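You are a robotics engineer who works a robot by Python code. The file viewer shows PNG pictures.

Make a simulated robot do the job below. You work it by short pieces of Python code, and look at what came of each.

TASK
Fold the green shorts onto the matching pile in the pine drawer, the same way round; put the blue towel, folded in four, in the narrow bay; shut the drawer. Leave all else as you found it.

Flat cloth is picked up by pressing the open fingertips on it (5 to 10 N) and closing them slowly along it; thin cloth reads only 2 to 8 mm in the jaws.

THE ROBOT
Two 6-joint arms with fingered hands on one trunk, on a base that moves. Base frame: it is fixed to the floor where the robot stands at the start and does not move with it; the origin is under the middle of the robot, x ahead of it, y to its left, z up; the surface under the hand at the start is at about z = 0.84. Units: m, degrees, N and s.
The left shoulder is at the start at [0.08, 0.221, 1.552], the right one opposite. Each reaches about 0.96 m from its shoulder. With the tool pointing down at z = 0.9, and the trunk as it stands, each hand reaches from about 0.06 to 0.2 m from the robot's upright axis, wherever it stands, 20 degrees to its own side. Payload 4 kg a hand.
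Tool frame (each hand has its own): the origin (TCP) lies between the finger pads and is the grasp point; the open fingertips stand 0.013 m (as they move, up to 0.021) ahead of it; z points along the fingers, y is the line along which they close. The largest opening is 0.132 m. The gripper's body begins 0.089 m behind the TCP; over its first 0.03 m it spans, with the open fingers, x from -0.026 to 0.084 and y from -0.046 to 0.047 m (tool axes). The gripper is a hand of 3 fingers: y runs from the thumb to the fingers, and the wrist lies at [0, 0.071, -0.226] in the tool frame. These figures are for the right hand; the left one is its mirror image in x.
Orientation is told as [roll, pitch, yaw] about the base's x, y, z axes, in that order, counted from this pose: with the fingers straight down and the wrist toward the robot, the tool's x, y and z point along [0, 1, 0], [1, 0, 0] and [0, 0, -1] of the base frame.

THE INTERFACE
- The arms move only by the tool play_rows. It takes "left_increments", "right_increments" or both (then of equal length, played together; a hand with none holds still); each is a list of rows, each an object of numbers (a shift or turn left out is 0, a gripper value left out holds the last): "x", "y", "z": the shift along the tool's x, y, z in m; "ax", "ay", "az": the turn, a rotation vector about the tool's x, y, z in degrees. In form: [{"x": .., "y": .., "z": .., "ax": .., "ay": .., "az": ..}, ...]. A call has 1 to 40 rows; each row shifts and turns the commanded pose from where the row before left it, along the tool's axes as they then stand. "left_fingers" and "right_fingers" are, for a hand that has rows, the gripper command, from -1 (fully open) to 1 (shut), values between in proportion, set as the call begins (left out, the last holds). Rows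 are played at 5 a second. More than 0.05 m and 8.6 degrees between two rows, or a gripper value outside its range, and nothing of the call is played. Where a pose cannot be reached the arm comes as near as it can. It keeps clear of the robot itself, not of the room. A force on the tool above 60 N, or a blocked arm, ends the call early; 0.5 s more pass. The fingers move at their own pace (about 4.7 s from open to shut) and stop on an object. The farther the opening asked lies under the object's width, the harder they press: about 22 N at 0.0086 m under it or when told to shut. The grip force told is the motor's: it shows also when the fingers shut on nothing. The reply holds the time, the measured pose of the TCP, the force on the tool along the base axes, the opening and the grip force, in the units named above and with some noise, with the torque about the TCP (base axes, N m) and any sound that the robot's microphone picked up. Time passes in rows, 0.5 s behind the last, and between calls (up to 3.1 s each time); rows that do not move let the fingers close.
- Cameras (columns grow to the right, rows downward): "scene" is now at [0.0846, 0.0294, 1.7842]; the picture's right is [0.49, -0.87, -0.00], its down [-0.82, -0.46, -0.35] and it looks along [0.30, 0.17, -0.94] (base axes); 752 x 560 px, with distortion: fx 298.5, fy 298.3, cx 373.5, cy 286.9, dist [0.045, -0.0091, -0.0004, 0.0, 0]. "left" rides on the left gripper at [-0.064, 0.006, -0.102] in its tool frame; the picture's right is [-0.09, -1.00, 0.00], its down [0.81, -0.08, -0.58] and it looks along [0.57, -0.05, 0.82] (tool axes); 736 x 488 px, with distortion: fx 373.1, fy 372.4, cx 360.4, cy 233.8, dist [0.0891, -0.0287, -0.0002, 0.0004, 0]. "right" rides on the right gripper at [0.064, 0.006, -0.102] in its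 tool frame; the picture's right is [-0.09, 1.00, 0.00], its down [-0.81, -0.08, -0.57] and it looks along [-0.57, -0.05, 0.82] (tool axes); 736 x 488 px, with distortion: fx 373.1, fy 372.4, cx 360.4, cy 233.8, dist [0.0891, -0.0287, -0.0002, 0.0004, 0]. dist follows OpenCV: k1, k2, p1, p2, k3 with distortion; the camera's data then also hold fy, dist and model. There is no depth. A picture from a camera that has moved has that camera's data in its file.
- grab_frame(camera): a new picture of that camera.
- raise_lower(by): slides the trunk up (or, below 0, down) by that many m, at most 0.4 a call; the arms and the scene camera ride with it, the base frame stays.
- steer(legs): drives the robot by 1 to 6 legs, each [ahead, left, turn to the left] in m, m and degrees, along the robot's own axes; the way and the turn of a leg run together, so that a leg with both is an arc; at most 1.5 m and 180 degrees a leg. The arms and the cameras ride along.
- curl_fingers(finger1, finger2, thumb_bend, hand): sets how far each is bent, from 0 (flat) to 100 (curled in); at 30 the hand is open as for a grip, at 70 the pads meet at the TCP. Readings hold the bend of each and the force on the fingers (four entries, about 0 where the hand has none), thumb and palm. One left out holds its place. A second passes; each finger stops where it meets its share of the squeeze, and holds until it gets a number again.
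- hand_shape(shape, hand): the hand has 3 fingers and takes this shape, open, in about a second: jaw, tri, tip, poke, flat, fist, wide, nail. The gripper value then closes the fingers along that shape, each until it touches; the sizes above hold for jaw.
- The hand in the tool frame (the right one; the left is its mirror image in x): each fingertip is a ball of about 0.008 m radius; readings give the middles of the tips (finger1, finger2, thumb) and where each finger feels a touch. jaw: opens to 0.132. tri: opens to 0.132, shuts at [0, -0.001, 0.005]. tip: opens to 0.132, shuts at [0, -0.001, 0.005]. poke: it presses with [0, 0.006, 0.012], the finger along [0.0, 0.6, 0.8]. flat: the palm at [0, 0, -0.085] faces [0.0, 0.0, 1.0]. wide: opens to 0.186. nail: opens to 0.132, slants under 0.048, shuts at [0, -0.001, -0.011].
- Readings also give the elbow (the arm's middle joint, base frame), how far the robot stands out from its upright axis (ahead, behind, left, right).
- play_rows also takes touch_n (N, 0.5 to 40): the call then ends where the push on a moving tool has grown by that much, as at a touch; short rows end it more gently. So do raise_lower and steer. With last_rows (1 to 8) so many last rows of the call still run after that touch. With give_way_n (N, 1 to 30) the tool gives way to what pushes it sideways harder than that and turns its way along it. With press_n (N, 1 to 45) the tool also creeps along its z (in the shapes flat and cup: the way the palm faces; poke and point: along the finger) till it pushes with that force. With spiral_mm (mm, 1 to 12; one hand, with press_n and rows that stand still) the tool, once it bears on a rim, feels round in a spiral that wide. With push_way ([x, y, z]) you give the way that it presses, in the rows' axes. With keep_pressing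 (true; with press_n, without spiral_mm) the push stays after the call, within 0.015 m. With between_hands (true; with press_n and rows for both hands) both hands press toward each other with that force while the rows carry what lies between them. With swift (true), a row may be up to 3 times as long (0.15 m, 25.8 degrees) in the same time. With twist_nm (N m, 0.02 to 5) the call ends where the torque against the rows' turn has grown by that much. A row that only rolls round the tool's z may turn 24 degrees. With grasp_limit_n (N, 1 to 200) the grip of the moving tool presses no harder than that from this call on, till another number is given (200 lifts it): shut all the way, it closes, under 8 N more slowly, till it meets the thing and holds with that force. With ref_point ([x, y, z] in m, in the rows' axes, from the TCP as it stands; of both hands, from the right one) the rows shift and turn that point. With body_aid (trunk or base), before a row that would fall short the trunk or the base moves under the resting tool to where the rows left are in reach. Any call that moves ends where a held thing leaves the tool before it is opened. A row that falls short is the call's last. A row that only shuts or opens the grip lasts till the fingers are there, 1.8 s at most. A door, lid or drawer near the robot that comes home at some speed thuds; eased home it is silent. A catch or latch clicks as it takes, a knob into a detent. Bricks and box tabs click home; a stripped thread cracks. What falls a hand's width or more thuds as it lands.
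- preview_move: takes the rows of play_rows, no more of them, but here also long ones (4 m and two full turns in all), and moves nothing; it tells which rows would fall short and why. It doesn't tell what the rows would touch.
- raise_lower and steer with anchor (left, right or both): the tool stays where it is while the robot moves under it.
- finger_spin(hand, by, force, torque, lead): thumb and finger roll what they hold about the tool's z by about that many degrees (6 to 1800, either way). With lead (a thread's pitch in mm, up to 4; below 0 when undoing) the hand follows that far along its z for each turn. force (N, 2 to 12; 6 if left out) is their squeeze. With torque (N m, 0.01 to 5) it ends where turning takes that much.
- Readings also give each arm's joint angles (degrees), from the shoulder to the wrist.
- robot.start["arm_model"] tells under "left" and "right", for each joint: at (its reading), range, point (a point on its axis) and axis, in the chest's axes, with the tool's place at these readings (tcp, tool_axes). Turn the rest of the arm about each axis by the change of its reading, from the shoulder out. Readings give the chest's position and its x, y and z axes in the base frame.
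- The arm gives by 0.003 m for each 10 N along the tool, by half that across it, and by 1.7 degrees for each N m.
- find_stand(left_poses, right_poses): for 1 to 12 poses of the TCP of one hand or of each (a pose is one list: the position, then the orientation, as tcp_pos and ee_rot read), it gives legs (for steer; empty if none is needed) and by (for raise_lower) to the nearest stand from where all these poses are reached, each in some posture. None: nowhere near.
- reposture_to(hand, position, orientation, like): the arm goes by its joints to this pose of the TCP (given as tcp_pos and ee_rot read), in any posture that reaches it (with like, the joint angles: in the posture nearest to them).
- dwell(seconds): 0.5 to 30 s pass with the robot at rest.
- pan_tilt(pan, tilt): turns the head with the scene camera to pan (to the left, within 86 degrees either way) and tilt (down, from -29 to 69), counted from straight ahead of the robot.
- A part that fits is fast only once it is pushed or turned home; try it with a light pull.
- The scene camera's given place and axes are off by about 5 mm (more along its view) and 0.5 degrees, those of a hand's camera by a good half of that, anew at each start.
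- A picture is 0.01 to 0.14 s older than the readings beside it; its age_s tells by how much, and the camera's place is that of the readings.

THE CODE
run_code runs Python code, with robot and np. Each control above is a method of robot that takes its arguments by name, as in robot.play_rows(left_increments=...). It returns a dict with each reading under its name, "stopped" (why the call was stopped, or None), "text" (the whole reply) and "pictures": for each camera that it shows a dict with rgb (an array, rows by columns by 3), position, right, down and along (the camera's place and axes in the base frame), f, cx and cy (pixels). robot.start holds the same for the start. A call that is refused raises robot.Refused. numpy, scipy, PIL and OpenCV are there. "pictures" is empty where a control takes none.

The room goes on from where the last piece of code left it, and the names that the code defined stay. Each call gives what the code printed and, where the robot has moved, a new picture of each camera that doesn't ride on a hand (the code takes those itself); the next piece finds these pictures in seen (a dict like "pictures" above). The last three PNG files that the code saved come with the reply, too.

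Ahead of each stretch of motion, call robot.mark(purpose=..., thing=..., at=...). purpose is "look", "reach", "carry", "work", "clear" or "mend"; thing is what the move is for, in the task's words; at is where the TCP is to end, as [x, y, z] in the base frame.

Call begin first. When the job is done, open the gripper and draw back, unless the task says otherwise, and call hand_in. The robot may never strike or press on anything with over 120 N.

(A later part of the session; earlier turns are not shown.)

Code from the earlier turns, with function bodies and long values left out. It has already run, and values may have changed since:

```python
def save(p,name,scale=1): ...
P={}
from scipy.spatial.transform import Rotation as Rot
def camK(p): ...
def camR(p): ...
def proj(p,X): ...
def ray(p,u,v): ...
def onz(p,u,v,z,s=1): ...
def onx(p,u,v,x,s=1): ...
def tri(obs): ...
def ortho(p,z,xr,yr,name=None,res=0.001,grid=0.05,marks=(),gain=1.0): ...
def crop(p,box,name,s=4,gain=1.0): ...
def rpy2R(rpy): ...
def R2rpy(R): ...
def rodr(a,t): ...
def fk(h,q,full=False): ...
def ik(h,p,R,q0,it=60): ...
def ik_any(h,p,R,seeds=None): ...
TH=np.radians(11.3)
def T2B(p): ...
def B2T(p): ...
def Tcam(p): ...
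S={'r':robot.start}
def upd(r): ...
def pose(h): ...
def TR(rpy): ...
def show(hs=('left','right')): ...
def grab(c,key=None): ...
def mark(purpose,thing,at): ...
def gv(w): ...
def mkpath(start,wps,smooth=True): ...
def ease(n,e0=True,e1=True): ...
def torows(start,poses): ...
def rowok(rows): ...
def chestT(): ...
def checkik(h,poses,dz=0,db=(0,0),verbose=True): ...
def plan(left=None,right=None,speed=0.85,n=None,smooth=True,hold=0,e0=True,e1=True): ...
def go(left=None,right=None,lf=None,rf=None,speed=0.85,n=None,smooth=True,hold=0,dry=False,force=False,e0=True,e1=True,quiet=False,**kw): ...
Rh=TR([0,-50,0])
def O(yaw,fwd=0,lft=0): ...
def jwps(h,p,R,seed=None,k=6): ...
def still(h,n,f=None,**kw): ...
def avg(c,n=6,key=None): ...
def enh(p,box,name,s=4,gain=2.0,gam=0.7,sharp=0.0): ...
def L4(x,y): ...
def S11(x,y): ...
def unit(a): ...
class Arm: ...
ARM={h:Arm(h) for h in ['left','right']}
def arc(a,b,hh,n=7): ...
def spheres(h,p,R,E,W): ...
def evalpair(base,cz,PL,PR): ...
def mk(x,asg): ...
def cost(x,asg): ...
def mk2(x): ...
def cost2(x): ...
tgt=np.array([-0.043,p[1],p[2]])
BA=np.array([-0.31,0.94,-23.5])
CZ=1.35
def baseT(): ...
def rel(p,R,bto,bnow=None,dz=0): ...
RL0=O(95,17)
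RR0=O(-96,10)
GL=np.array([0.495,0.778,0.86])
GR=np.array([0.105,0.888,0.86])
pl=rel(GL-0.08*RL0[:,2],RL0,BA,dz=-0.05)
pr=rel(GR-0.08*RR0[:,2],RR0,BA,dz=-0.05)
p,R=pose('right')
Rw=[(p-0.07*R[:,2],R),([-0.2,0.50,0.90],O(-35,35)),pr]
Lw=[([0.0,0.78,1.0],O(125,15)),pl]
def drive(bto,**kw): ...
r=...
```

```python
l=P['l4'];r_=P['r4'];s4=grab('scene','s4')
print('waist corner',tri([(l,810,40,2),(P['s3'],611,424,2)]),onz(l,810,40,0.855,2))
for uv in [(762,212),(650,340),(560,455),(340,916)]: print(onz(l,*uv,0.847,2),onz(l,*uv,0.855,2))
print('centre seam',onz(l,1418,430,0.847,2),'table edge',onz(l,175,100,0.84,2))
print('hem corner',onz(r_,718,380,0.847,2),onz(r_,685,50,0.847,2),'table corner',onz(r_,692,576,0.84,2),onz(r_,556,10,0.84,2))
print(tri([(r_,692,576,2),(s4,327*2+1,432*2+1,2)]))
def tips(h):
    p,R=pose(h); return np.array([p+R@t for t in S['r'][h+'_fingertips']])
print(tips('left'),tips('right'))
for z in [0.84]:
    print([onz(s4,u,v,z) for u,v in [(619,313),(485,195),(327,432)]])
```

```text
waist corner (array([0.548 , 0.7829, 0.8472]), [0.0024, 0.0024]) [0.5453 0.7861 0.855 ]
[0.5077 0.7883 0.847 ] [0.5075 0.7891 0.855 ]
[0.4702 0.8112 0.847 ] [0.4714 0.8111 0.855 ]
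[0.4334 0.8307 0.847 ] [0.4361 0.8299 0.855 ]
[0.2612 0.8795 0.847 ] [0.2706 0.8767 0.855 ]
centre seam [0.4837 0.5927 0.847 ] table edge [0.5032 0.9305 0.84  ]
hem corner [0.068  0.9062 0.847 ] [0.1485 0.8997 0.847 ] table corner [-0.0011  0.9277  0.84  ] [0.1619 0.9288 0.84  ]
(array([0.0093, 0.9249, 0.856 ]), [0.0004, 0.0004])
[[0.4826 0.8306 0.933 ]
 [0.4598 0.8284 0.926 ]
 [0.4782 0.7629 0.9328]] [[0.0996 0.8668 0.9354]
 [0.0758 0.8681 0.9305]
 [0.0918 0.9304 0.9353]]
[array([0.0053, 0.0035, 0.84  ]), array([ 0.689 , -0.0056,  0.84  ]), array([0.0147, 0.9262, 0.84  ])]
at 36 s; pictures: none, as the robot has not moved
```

```python
RL0=O(92,13); RR0=O(-92,3,-5)
GL=np.array([0.505,0.776,0.858]); GR=np.array([0.100,0.890,0.858])
print(evalpair(baseT(),1.35,[(GL,RL0)],[(GR,RR0)]))
Lw=[(GL-0.035*RL0[:,2],RL0),(GL-0.010*RL0[:,2],RL0)]; Rw=[(GR-0.035*RR0[:,2],RR0),(GR-0.010*RR0[:,2],RR0)]
mark('reach','green shorts',GL)
r=go(left=Lw,right=Rw,lf=gv(0.036),rf=gv(0.036),speed=0.4)
print(tips('left'),tips('right'))
still('both',5,press_n=5)
print(tips('left'),tips('right'))
save(grab('left','l5'),'l.png',1); save(grab('right','r5'),'r.png',1)
```

```text
(np.float64(18.97038925185646), np.float64(0.05901066384077859), np.float64(0.7124604986178257), np.float64(0.0018080439638441734))
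t 38.0 stopped None | base uv [-0.3064  0.9398] hd -22.3 chest z 1.349
  left [0.5022 0.775  0.8666] [-12.9   0.6  92.1] F [-1.7 -0.7 -6.9] w 0.036 g 0.0 ff [0.0, 0.0, 0.0, 0.0, 0.0, 0.0] q [-1.7, 51.3, 0.0, 35.5, 35.4, -61.1, 101.2]
  right [0.0999 0.8905 0.8681] [  3.1  -4.9 -92.1] F [-2.2 -0.6  2.7] w 0.0357 g 0.0 ff [0.0, 0.1, 0.0, 0.1, 0.0, 0.0] q [-40.7, 9.6, 0.0, 106.0, 31.9, -97.7, 118.6]
[[0.5139 0.8015 0.864 ]
 [0.4905 0.8002 0.859 ]
 [0.504  0.7474 0.8624]] [[0.1113 0.8644 0.8661]
 [0.0875 0.8641 0.8644]
 [0.1017 0.9168 0.862 ]]
t 39.6 stopped None | base uv [-0.3065  0.9399] hd -22.3 chest z 1.350
  left [0.5057 0.7746 0.8563] [-12.7   0.2  92.2] F [-7.7  1.4  9.3] w 0.037 g 0.1 ff [0.0, 13.8, 0.0, 0.1, 0.1, 0.0] q [-1.7, 56.3, 0.0, 23.6, 37.5, -55.9, 96.8]
  right [0.0988 0.89   0.8655] [  3.2  -4.9 -92.1] F [-2.1  0.   2.4] w 0.0357 g 0.1 ff [0.0, 0.1, 0.1, 0.1, 0.1, 0.0] q [-40.5, 9.6, 0.0, 105.4, 31.9, -97.3, 118.2]
[[0.5173 0.8012 0.8538]
 [0.4945 0.8003 0.8496]
 [0.5076 0.7471 0.8519]] [[0.1102 0.8639 0.8636]
 [0.0863 0.8636 0.8618]
 [0.1006 0.9163 0.8594]]
at 40 s; pictures: scene, l.png, r.png
```

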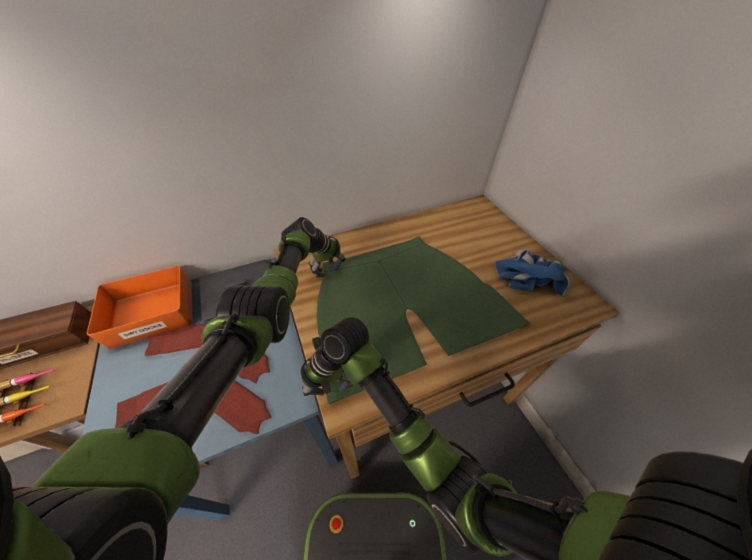

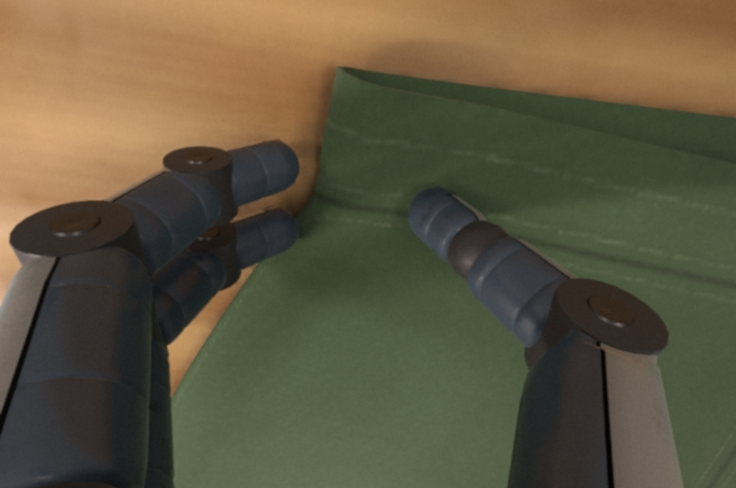

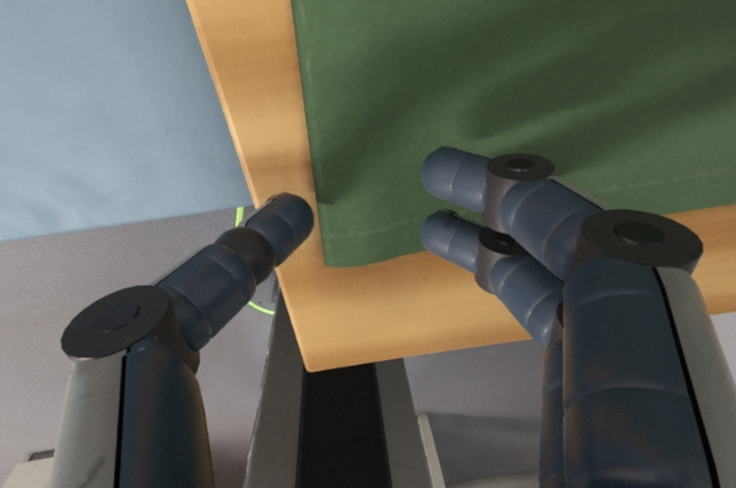

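```python
def rot(ax,deg): return Rot.from_rotvec(np.radians(deg)*unit(ax)).as_matrix()
pl_,Rl_=pose('left'); pr_,Rr_=pose('right')
go(left=[(pl_+[0,0,0.0005],rot([1,0,0],3)@Rl_)],right=[(pr_+[0,0,-0.0125],rot([1,0,0],1.5)@Rr_)],n=3)
print(tips('left'),tips('right'))
save(grab('left','l5'),'l.png',1); save(grab('right','r5'),'r.png',1)
```

```text
ik left bad [(1, 0.003), (2, 0.004)] min [ -2.  60.   0.  12.  35. -53.  93.] max [ -2.  62.   0.  16.  39. -51.  97.] min v of joints 0.79
  ik right bad [] min [-40.   9.   0. 103.  33. -96. 116.] max [-40.  10.   0. 104.  34. -95. 117.] min v of joints 0.71
Traceback (most recent call last):
  File "code26", line 4, in <module>
    go(left=[(pl_+[0,0,0.0005],rot([1,0,0],3)@Rl_)],right=[(pr_+[0,0,-0.0125],rot([1,0,0],1.5)@Rr_)],n=3)
    ~~^^^^^^^^^^^^^^^^^^^^^^^^^^^^^^^^^^^^^^^^^^^^^^^^^^^^^^^^^^^^^^^^^^^^^^^^^^^^^^^^^^^^^^^^^^^^^^^^^^^
  File "code8", line 61, in go
    raise RuntimeError('ik fails')
RuntimeError: ik fails
at 40 s; pictures: none, as the robot has not moved
```

```python
Lw=[(pl_+[-0.001,0,0.0005],rot([1,0,0],3.8)@rot([0,1,0],-3.5)@Rl_)]; Rw=[(pr_+[0,0,-0.0125],rot([1,0,0],1.5)@Rr_)]
go(left=Lw,right=Rw,n=3)
print(tips('left'),tips('right'))
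save(grab('left','l5'),'l.png',1); save(grab('right','r5'),'r.png',1)
```

```text
t 40.9 stopped None | base uv [-0.3064  0.9398] hd -22.3 chest z 1.350
  left [0.5048 0.7733 0.8576] [-16.5  -3.1  91.9] F [-5.3 -1.2  7.4] w 0.034 g 0.0 ff [0.1, 7.7, 0.0, 0.0, 0.0, 0.0] q [-3.3, 52.3, 0.0, 31.9, 31.2, -56.8, 100.2]
  right [0.0987 0.8906 0.8557] [  3.4  -3.1 -92.1] F [-3.2 -1.1  8.4] w 0.0357 g 0.0 ff [0.0, 0.0, 0.0, 0.1, 5.3, 0.1] q [-39.8, 8.7, 0.0, 104.5, 33.6, -95.3, 116.8]
[[0.5167 0.7998 0.8575]
 [0.4947 0.7981 0.8496]
 [0.5064 0.7474 0.852 ]] [[0.1101 0.8646 0.853 ]
 [0.0863 0.8644 0.8511]
 [0.1004 0.9165 0.8504]]
at 41 s; pictures: scene, l.png, r.png
```

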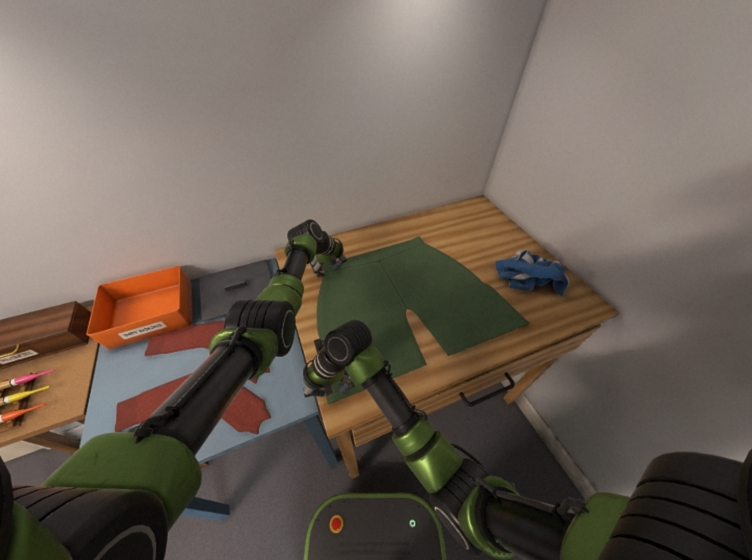

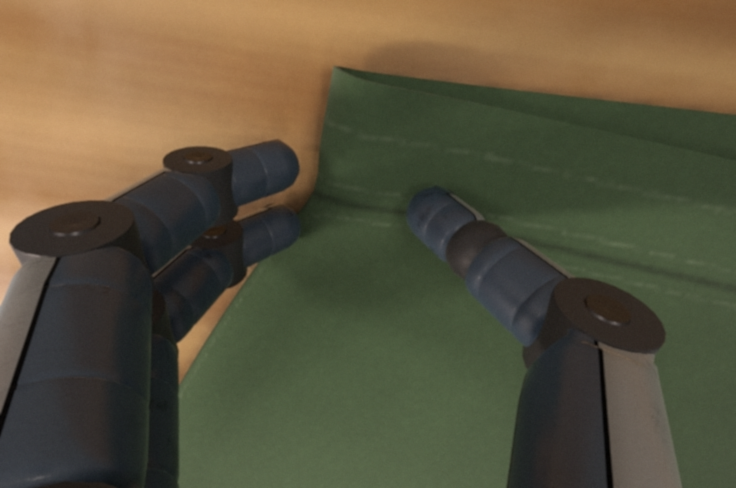

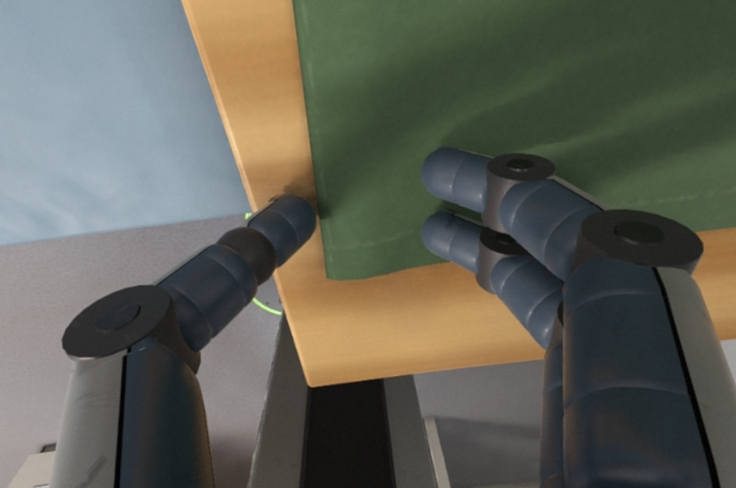

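```python
pl_,Rl_=pose('left'); pr_,Rr_=pose('right')
mark('work','green shorts',pl_+[0,-0.008,0])
go(left=[(pl_+[0,-0.008,0],Rl_)],right=[(pr_+[0,-0.008,0],Rr_)],n=7,hold=2,lf=1,rf=1)
print(tips('left'),tips('right'))
save(grab('left','l6'),'l.png',1); save(grab('right','r6'),'r.png',1)
```

```text
t 44.6 stopped None | base uv [-0.3064  0.9399] hd -22.3 chest z 1.350
  left [0.506  0.7678 0.855 ] [-16.7  -3.1  91.9] F [-2.   1.7  3.2] w 0.005 g 21.9 ff [0.0, 0.4, 0.0, 0.1, 0.0, 0.0] q [-3.8, 53.4, 0.0, 29.2, 31.5, -55.1, 99.6]
  right [0.1001 0.8839 0.856 ] [  3.6  -3.3 -92.1] F [-1.6  1.   9.5] w 0.0 g 22.0 ff [0.0, 0.0, 0.0, 0.0, 0.0, 0.0] q [-39.0, 8.4, 0.0, 105.1, 33.6, -95.7, 116.1]
[[0.519  0.7733 0.8538]
 [0.4947 0.781  0.8503]
 [0.5068 0.7623 0.8523]] [[0.1131 0.8774 0.8513]
 [0.0873 0.8762 0.853 ]
 [0.1002 0.8895 0.8529]]
at 45 s; pictures: scene, l.png, r.png
```

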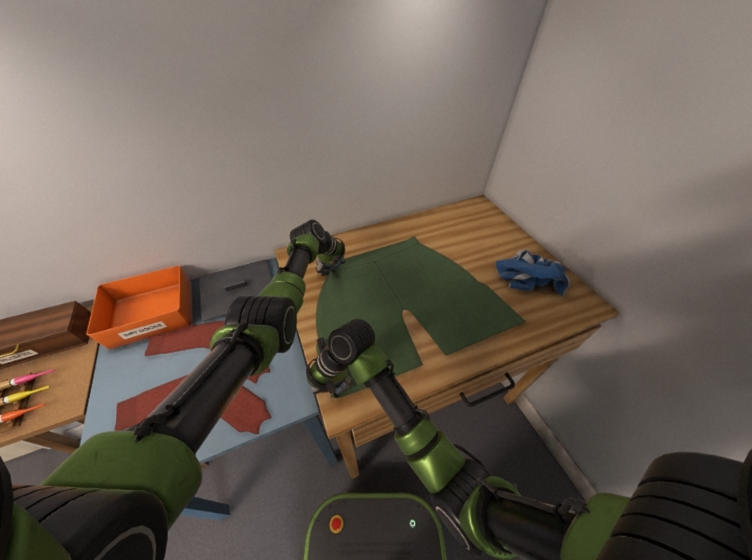

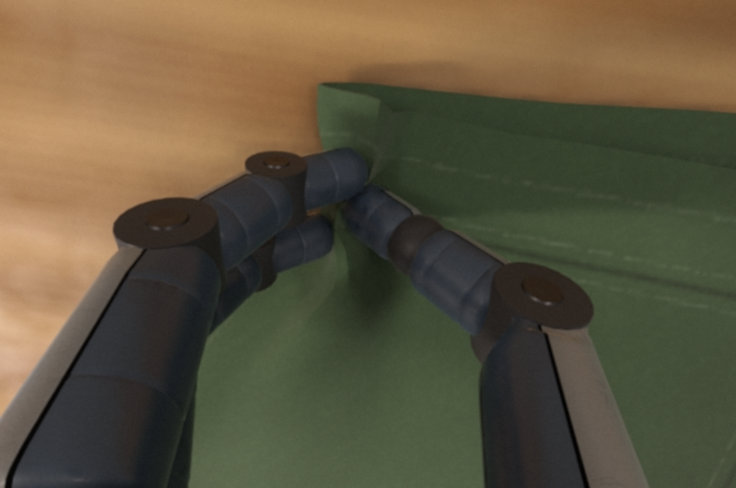

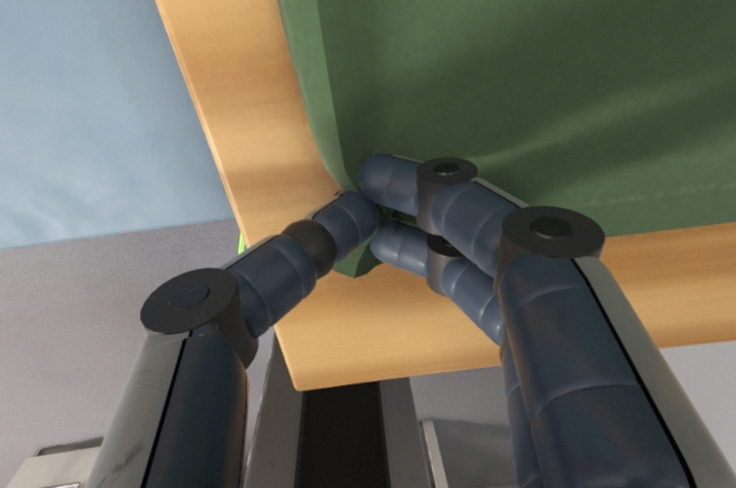

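```python
s=avg('scene',4,'s6')
ortho(s,0.845,(-0.05,0.65),(0.2,1.0),'o.png',res=0.0007,gain=1.4)
pl_,Rl_=pose('left'); pr_,Rr_=pose('right')
F1=np.array([0.50,0.735,0.955]); N1=np.array([0.105,0.74,1.035])
RL1=O(95,26,5); RR1=O(-108,20,10)
Lw=[(pl_+[-0.002,-0.005,0.035],O(93,20,-1)),(F1,RL1)]; Rw=[(pr_+[0,-0.025,0.06],O(-97,9,0)),(N1,RR1)]
rows,poses=plan(Lw,Rw,speed=0.5)
print(evalpair(baseT(),1.35,poses['left'],poses['right']))
go(left=Lw,right=Rw,speed=0.5,dry=True)
```

```text
(np.float64(10.875436265210155), np.float64(0.04273452874796997), np.float64(0.7076975168307637), np.float64(0.005601456405629798))
  ik left bad [] min [ -8.  46.   0.  29.  19. -63.  99.] max [ -3.  54.   0.  56.  33. -55. 114.] min v of joints 0.75
  ik right bad [] min [ -38.    6.    0.  106.   34. -104.  116.] max [-10.   9.   0. 132.  56. -96. 123.] min v of joints 0.64
rows 11
every row is in reach
left fingertips at the last pose, as now bent (base frame): [[0.698, 0.5, 0.951], [0.673, 0.502, 0.943], [0.689, 0.486, 0.947]]
right fingertips at the last pose, as now bent (base frame): [[0.313, 0.413, 1.028], [0.289, 0.414, 1.024], [0.301, 0.425, 1.03]]
at 45 s; pictures: scene, o.png
```

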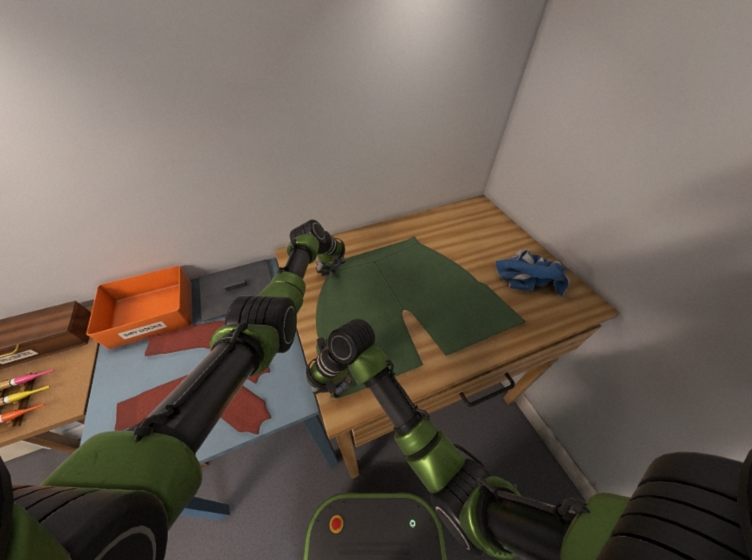

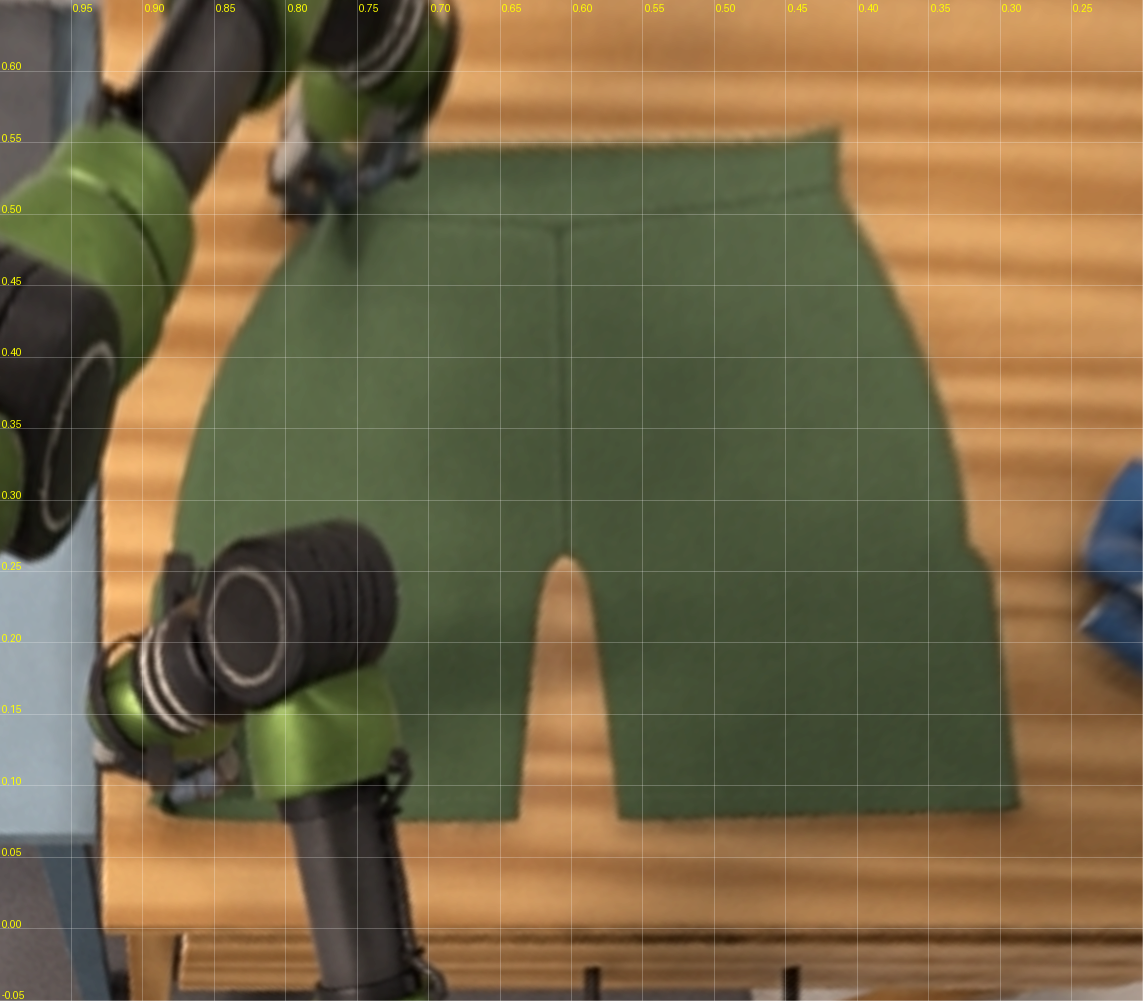

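```python
F1=np.array([0.503,0.727,0.952]); N1=np.array([0.105,0.73,1.04]); D=0.24
b2=baseT()-[0,D,0]
for yl,fl,sl in [(100,30,15),(105,35,20),(110,35,25),(115,30,20),(100,40,25),(120,35,30)]:
    print(yl,fl,sl,evalpair(b2,1.35,[(np.array([0.507,0.435,0.868]),O(yl,fl,sl))],[(np.array([0.105,0.305,0.868]),O(-95,15,30))]))
Lw=[(pl_+[-0.002,-0.005,0.035],O(93,20,-1)),(F1,RL1)]; Rw=[(pr_+[0,-0.025,0.06],O(-97,9,0)),(N1,RR1)]
mark('work','green shorts',F1)
r=go(left=Lw,right=Rw,speed=0.5)
save(grab('left','l7'),'l.png',1); save(grab('right','r7'),'r.png',1)
```

```text
100 30 15 None
105 35 20 None
110 35 25 None
115 30 20 None
100 40 25 None
120 35 30 None
t 48.2 stopped None | base uv [-0.3064  0.9398] hd -22.3 chest z 1.349
  left [0.5023 0.7265 0.9458] [-26.1  -2.9  95.7] F [-1.7 -1.6 -6.7] w 0.003 g 9.4 ff [0.0, 0.0, 0.0, 0.0, 0.1, 0.0] q [-9.2, 46.9, 0.0, 54.9, 18.5, -61.4, 114.1]
  right [0.1067 0.7297 1.0364] [  15.7   14.9 -105.8] F [-2.3 -0.4  2.9] w 0.0 g 22.0 ff [0.1, 0.1, 0.1, 0.0, 0.1, 0.0] q [-9.1, 9.3, 0.0, 132.2, 56.4, -106.0, 123.3]
at 49 s; pictures: scene, l.png, r.png
```

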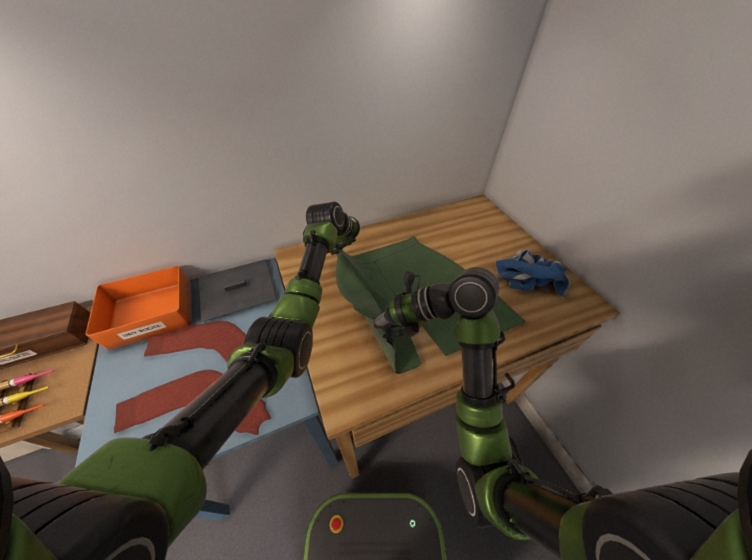

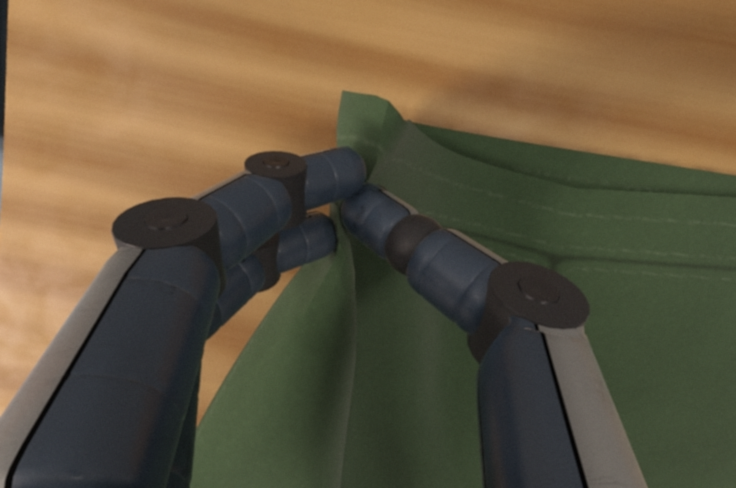

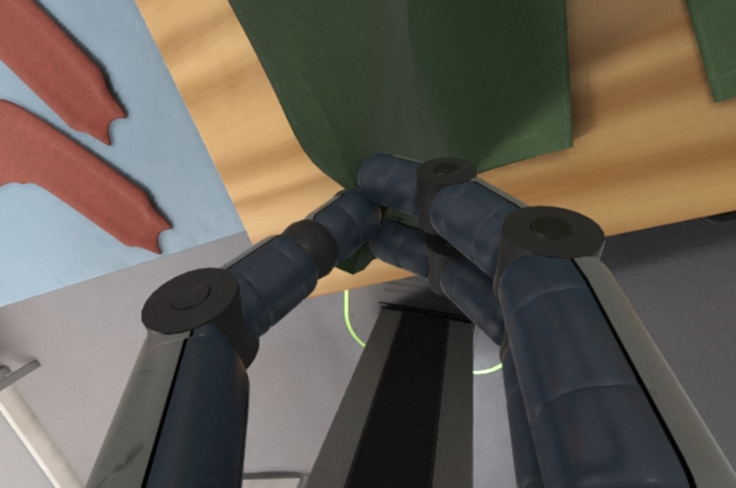

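```python
def reach(h,p,R,base=None,cz=None):
    base=baseT() if base is None else base; cz=S['r']['chest position'][2] if cz is None else cz
    Rb=Rot.from_euler('z',base[2],degrees=True).as_matrix(); c=np.array([base[0],base[1],cz])+Rb@[0.004,0,0]
    p=Rb.T@(np.array(p)-c); R=Rb.T@R; A=ARM[h]; Dd=np.linalg.norm(p+R@A.wl-A.S); o=A.ik(p,R)
    return (round(float(Dd),3),None if o is None else round(float(o[1])))
for D in [0.24,0.27,0.36]:
    b2=baseT()-[0,D,0]; print(D)
    for yl in [95,115,130]:
        print(yl,[((fl,sl),reach('left',[0.507,0.435,0.868],O(yl,fl,sl),b2)) for fl,sl in [(30,0),(40,0),(50,0),(40,15),(50,15),(55,25)]])
```

```text
0.24
95 [((30, 0), (0.714, 27)), ((40, 0), (0.7, 38)), ((50, 0), (0.694, 41)), ((40, 15), (0.724, None)), ((50, 15), (0.716, 24)), ((55, 25), (0.735, None))]
115 [((30, 0), (0.706, 33)), ((40, 0), (0.698, 39)), ((50, 0), (0.697, 28)), ((40, 15), (0.721, None)), ((50, 15), (0.718, 4)), ((55, 25), (0.739, None))]
130 [((30, 0), (0.705, 7)), ((40, 0), (0.699, -5)), ((50, 0), (0.702, 37)), ((40, 15), (0.724, None)), ((50, 15), (0.724, None)), ((55, 25), (0.746, None))]
0.27
95 [((30, 0), (0.699, 39)), ((40, 0), (0.685, 47)), ((50, 0), (0.679, 49)), ((40, 15), (0.706, 33)), ((50, 15), (0.699, 39)), ((55, 25), (0.717, 22))]
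115 [((30, 0), (0.691, 43)), ((40, 0), (0.682, 44)), ((50, 0), (0.681, 44)), ((40, 15), (0.704, 20)), ((50, 15), (0.7, 6)), ((55, 25), (0.721, None))]
130 [((30, 0), (0.69, 14)), ((40, 0), (0.683, 4)), ((50, 0), (0.686, 28)), ((40, 15), (0.706, 1)), ((50, 15), (0.706, 28)), ((55, 25), (0.728, None))]
0.36
95 [((30, 0), (0.66, 58)), ((40, 0), (0.645, 63)), ((50, 0), (0.639, 65)), ((40, 15), (0.661, 57)), ((50, 15), (0.653, 60)), ((55, 25), (0.668, 52))]
115 [((30, 0), (0.651, 51)), ((40, 0), (0.641, 56)), ((50, 0), (0.64, 65)), ((40, 15), (0.657, 38)), ((50, 15), (0.654, 35)), ((55, 25), (0.672, 14))]
130 [((30, 0), (0.648, 29)), ((40, 0), (0.642, 30)), ((50, 0), (0.644, 28)), ((40, 15), (0.659, 10)), ((50, 15), (0.659, -6)), ((55, 25), (0.679, 11))]
at 49 s; pictures: none, as the robot has not moved
```

```python
mark('work','green shorts',[0.506,0.467,0.946])
r=drive(baseT()-[0,0.26,0])
save(grab('scene','s8'),'s.png',2);save(grab('left','l8'),'l.png',1); save(grab('right','r8'),'r.png',1)
```

```text
t 51.2 stopped None | base uv [-0.3155  0.6735] hd -22.7 chest z 1.350
  left [0.4981 0.4615 0.9461] [-26.1  -2.9  95.6] F [-1.8 -2.1 -5.5] w 0.003 g 9.9 ff [0.0, 0.0, 0.1, 0.0, 0.0, 0.0] q [-9.2, 46.9, 0.0, 54.9, 18.5, -61.5, 114.1]
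  right [0.1025 0.4649 1.0368] [  15.7   15.4 -105.9] F [-2.3 -0.2  2.6] w 0.0 g 21.7 ff [0.0, 0.0, 0.1, 0.0, 0.1, 0.1] q [-8.9, 9.2, 0.0, 132.1, 56.9, -105.7, 123.3]
at 51 s; pictures: scene, s.png, l.png, r.png
```

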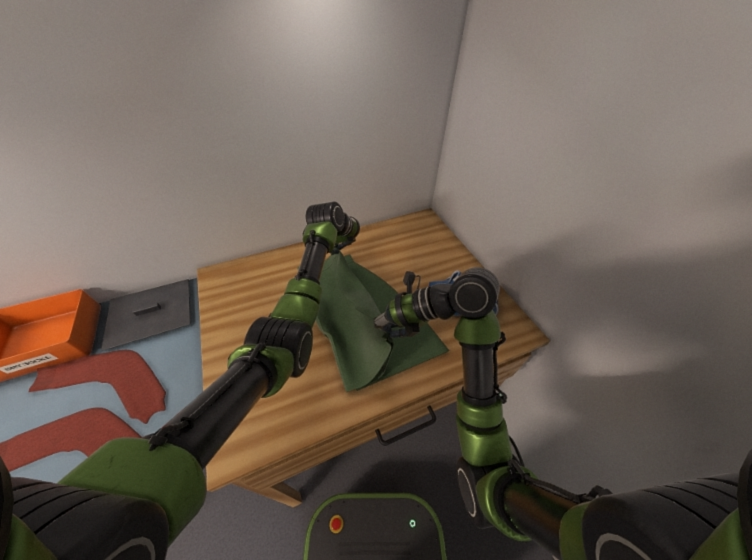

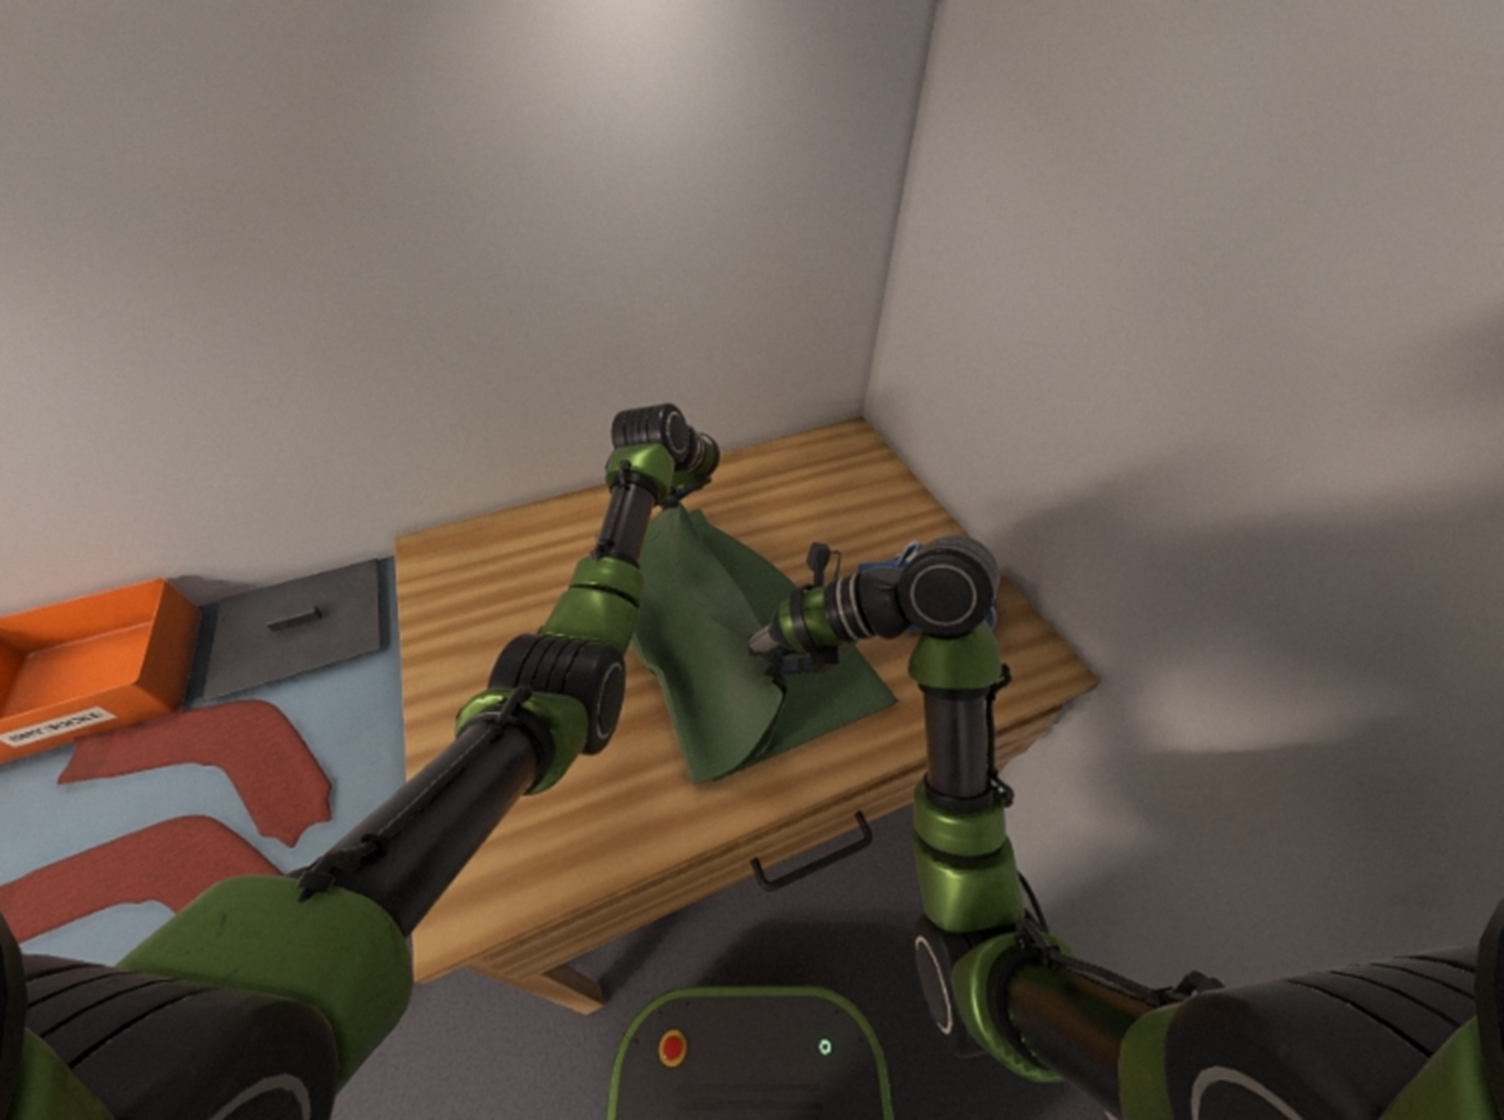

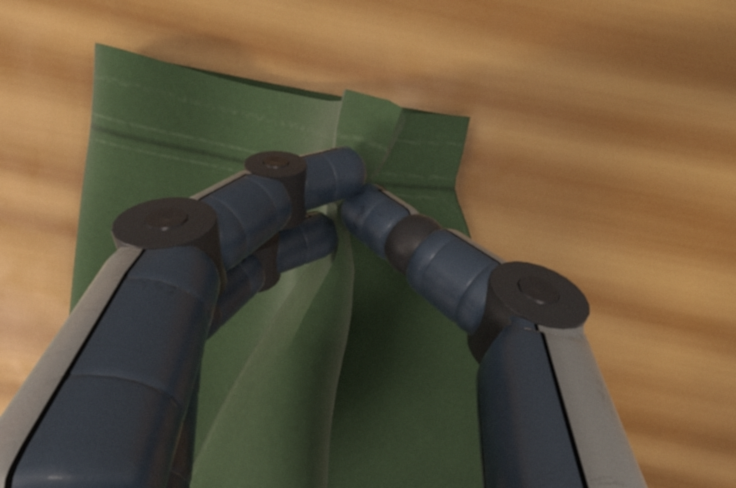

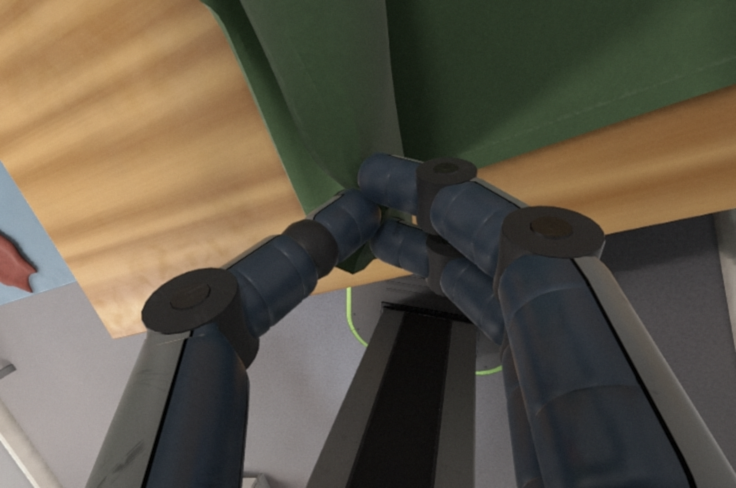

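```python
l=P['l8']; print(onz(l,468,117,0.852),onz(l,455,187,0.850),onz(l,96,43,0.865), onz(P['s8'],896,702,0.845,2))
F3=np.array([0.507,0.445,0.872]); N3=np.array([0.100,0.325,0.872])
RL3=O(95,33,12); RR3=O(-95,12,25)
print(reach('left',F3,RL3),reach('right',N3,RR3))
Lw=[(F3,RL3)]; Rw=[([0.102,0.385,0.965],O(-101,16,20)),(N3,RR3)]
mark('work','green shorts',F3)
r=go(left=Lw,right=Rw,speed=0.45)
save(grab('scene','s9'),'s.png',2);save(grab('left','l9'),'l.png',1); save(grab('right','r9'),'r.png',1)
```

```text
[0.5504 0.4124 0.852 ] [0.5126 0.4102 0.85  ] [0.5475 0.6016 0.865 ] [0.0821 0.2871 0.845 ]
(0.711, 29) (0.56, -2)
  ik left bad [] min [-13.  48.   0.  29.   9. -60. 113.] max [ -9.  53.   0.  52.  18. -39. 113.] min v of joints 0.44
  ik right bad [(7, 0.003), (8, 0.011), (9, 0.017), (10, 0.019)] min [  -7.    9.    0.   90.   59. -115.   84.] max [  14.   14.    0.  130.   72. -106.  121.] min v of joints 0.17
Traceback (most recent call last):
  File "code33", line 8, in <module>
    r=go(left=Lw,right=Rw,speed=0.45)
  File "code8", line 61, in go
    raise RuntimeError('ik fails')
RuntimeError: ik fails
at 51 s; pictures: none, as the robot has not moved
```

```python
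RR3=O(-112,18,22)
print(reach('right',N3,RR3))
Lw=[(F3,RL3)]; Rw=[([0.102,0.385,0.965],O(-111,20,17)),(N3,RR3)]
mark('work','green shorts',F3)
r=go(left=Lw,right=Rw,speed=0.45)
save(grab('scene','s9'),'s.png',2);save(grab('left','l9'),'l.png',1); save(grab('right','r9'),'r.png',1)
```

```text
(0.526, 10)
t 54.9 stopped None | base uv [-0.3155  0.6735] hd -22.7 chest z 1.349
  left [0.5072 0.4446 0.8719] [-34.2  -8.4  97.6] F [-2.1 -2.4 -4.2] w 0.003 g 10.3 ff [0.1, 0.0, 0.0, 0.0, 0.0, 0.1] q [-13.1, 50.8, 0.0, 33.4, 9.0, -40.7, 113.8]
  right [0.0998 0.3241 0.8717] [   9.4   27.1 -109.6] F [-2.   0.5  3.5] w 0.0 g 22.2 ff [0.0, 0.1, 0.0, 0.0, 0.0, 0.1] q [15.4, 6.8, 0.0, 99.2, 70.6, -105.4, 92.1]
at 55 s; pictures: scene, s.png, l.png, r.png
```

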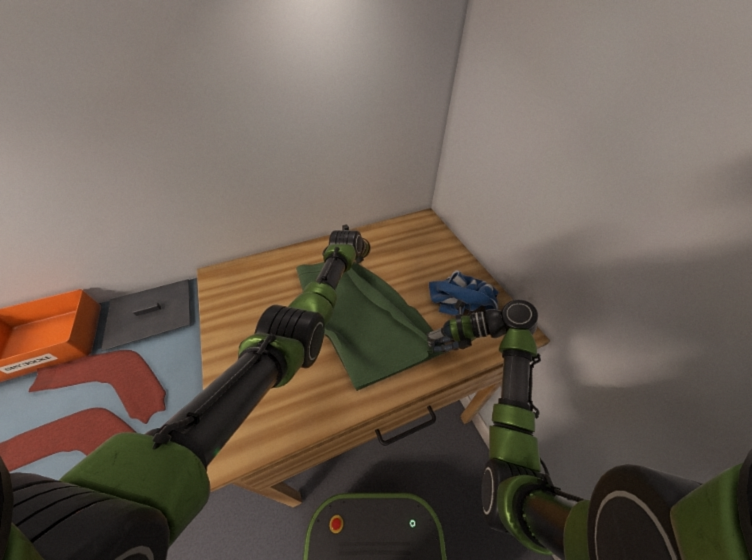

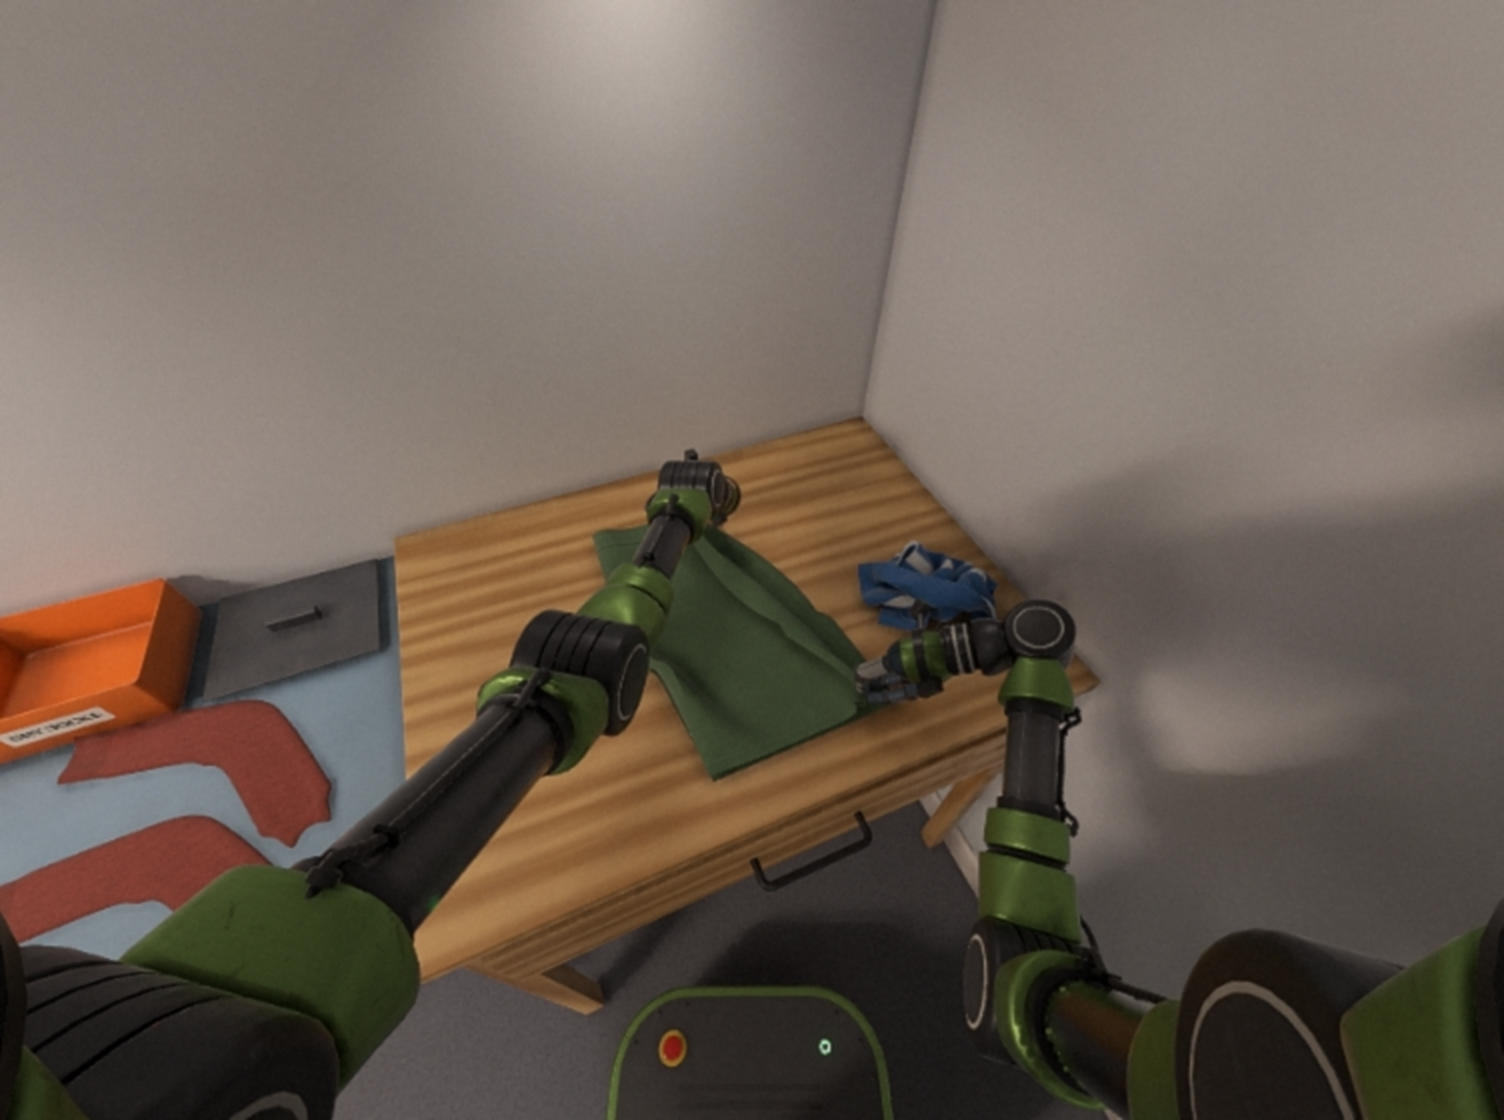

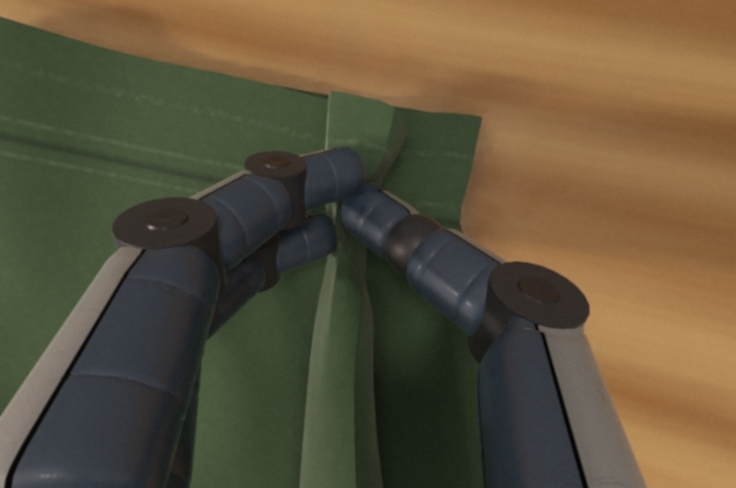

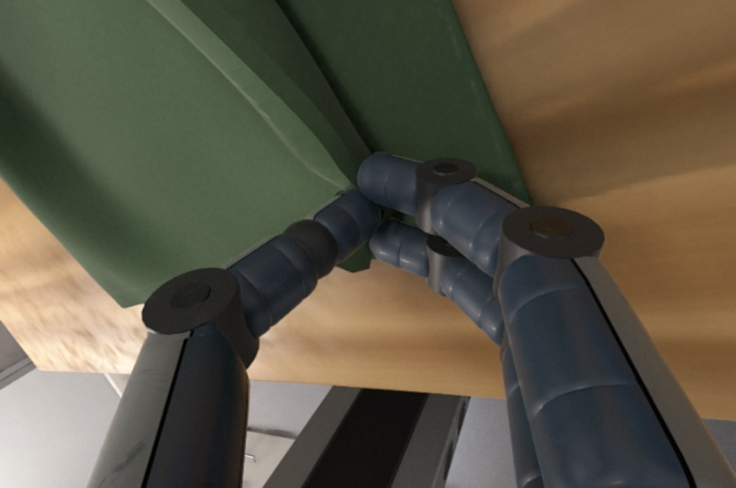

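```python
mark('clear','green shorts',pose('left')[0])
still('both',4,gv(0.03))
save(grab('scene','s10'),'s.png',2);save(grab('left','l10'),'l.png',1); save(grab('right','r10'),'r.png',1)
```

```text
t 56.4 stopped None | base uv [-0.3155  0.6735] hd -22.7 chest z 1.349
  left [0.5073 0.4448 0.8716] [-34.2  -8.4  97.6] F [-1.3 -2.  -4.9] w 0.0297 g 0.1 ff [0.0, 0.0, 0.1, 0.0, 0.0, 0.0] q [-13.1, 50.8, 0.0, 33.3, 9.0, -40.7, 113.7]
  right [0.0997 0.3239 0.8717] [   9.4   27.1 -109.7] F [-2.9 -0.2  3.6] w 0.0302 g 0.0 ff [0.0, 0.0, 0.0, 0.0, 0.0, 0.0] q [15.4, 6.8, 0.0, 99.3, 70.6, -105.4, 92.1]
at 56 s; pictures: scene, s.png, l.png, r.png
```

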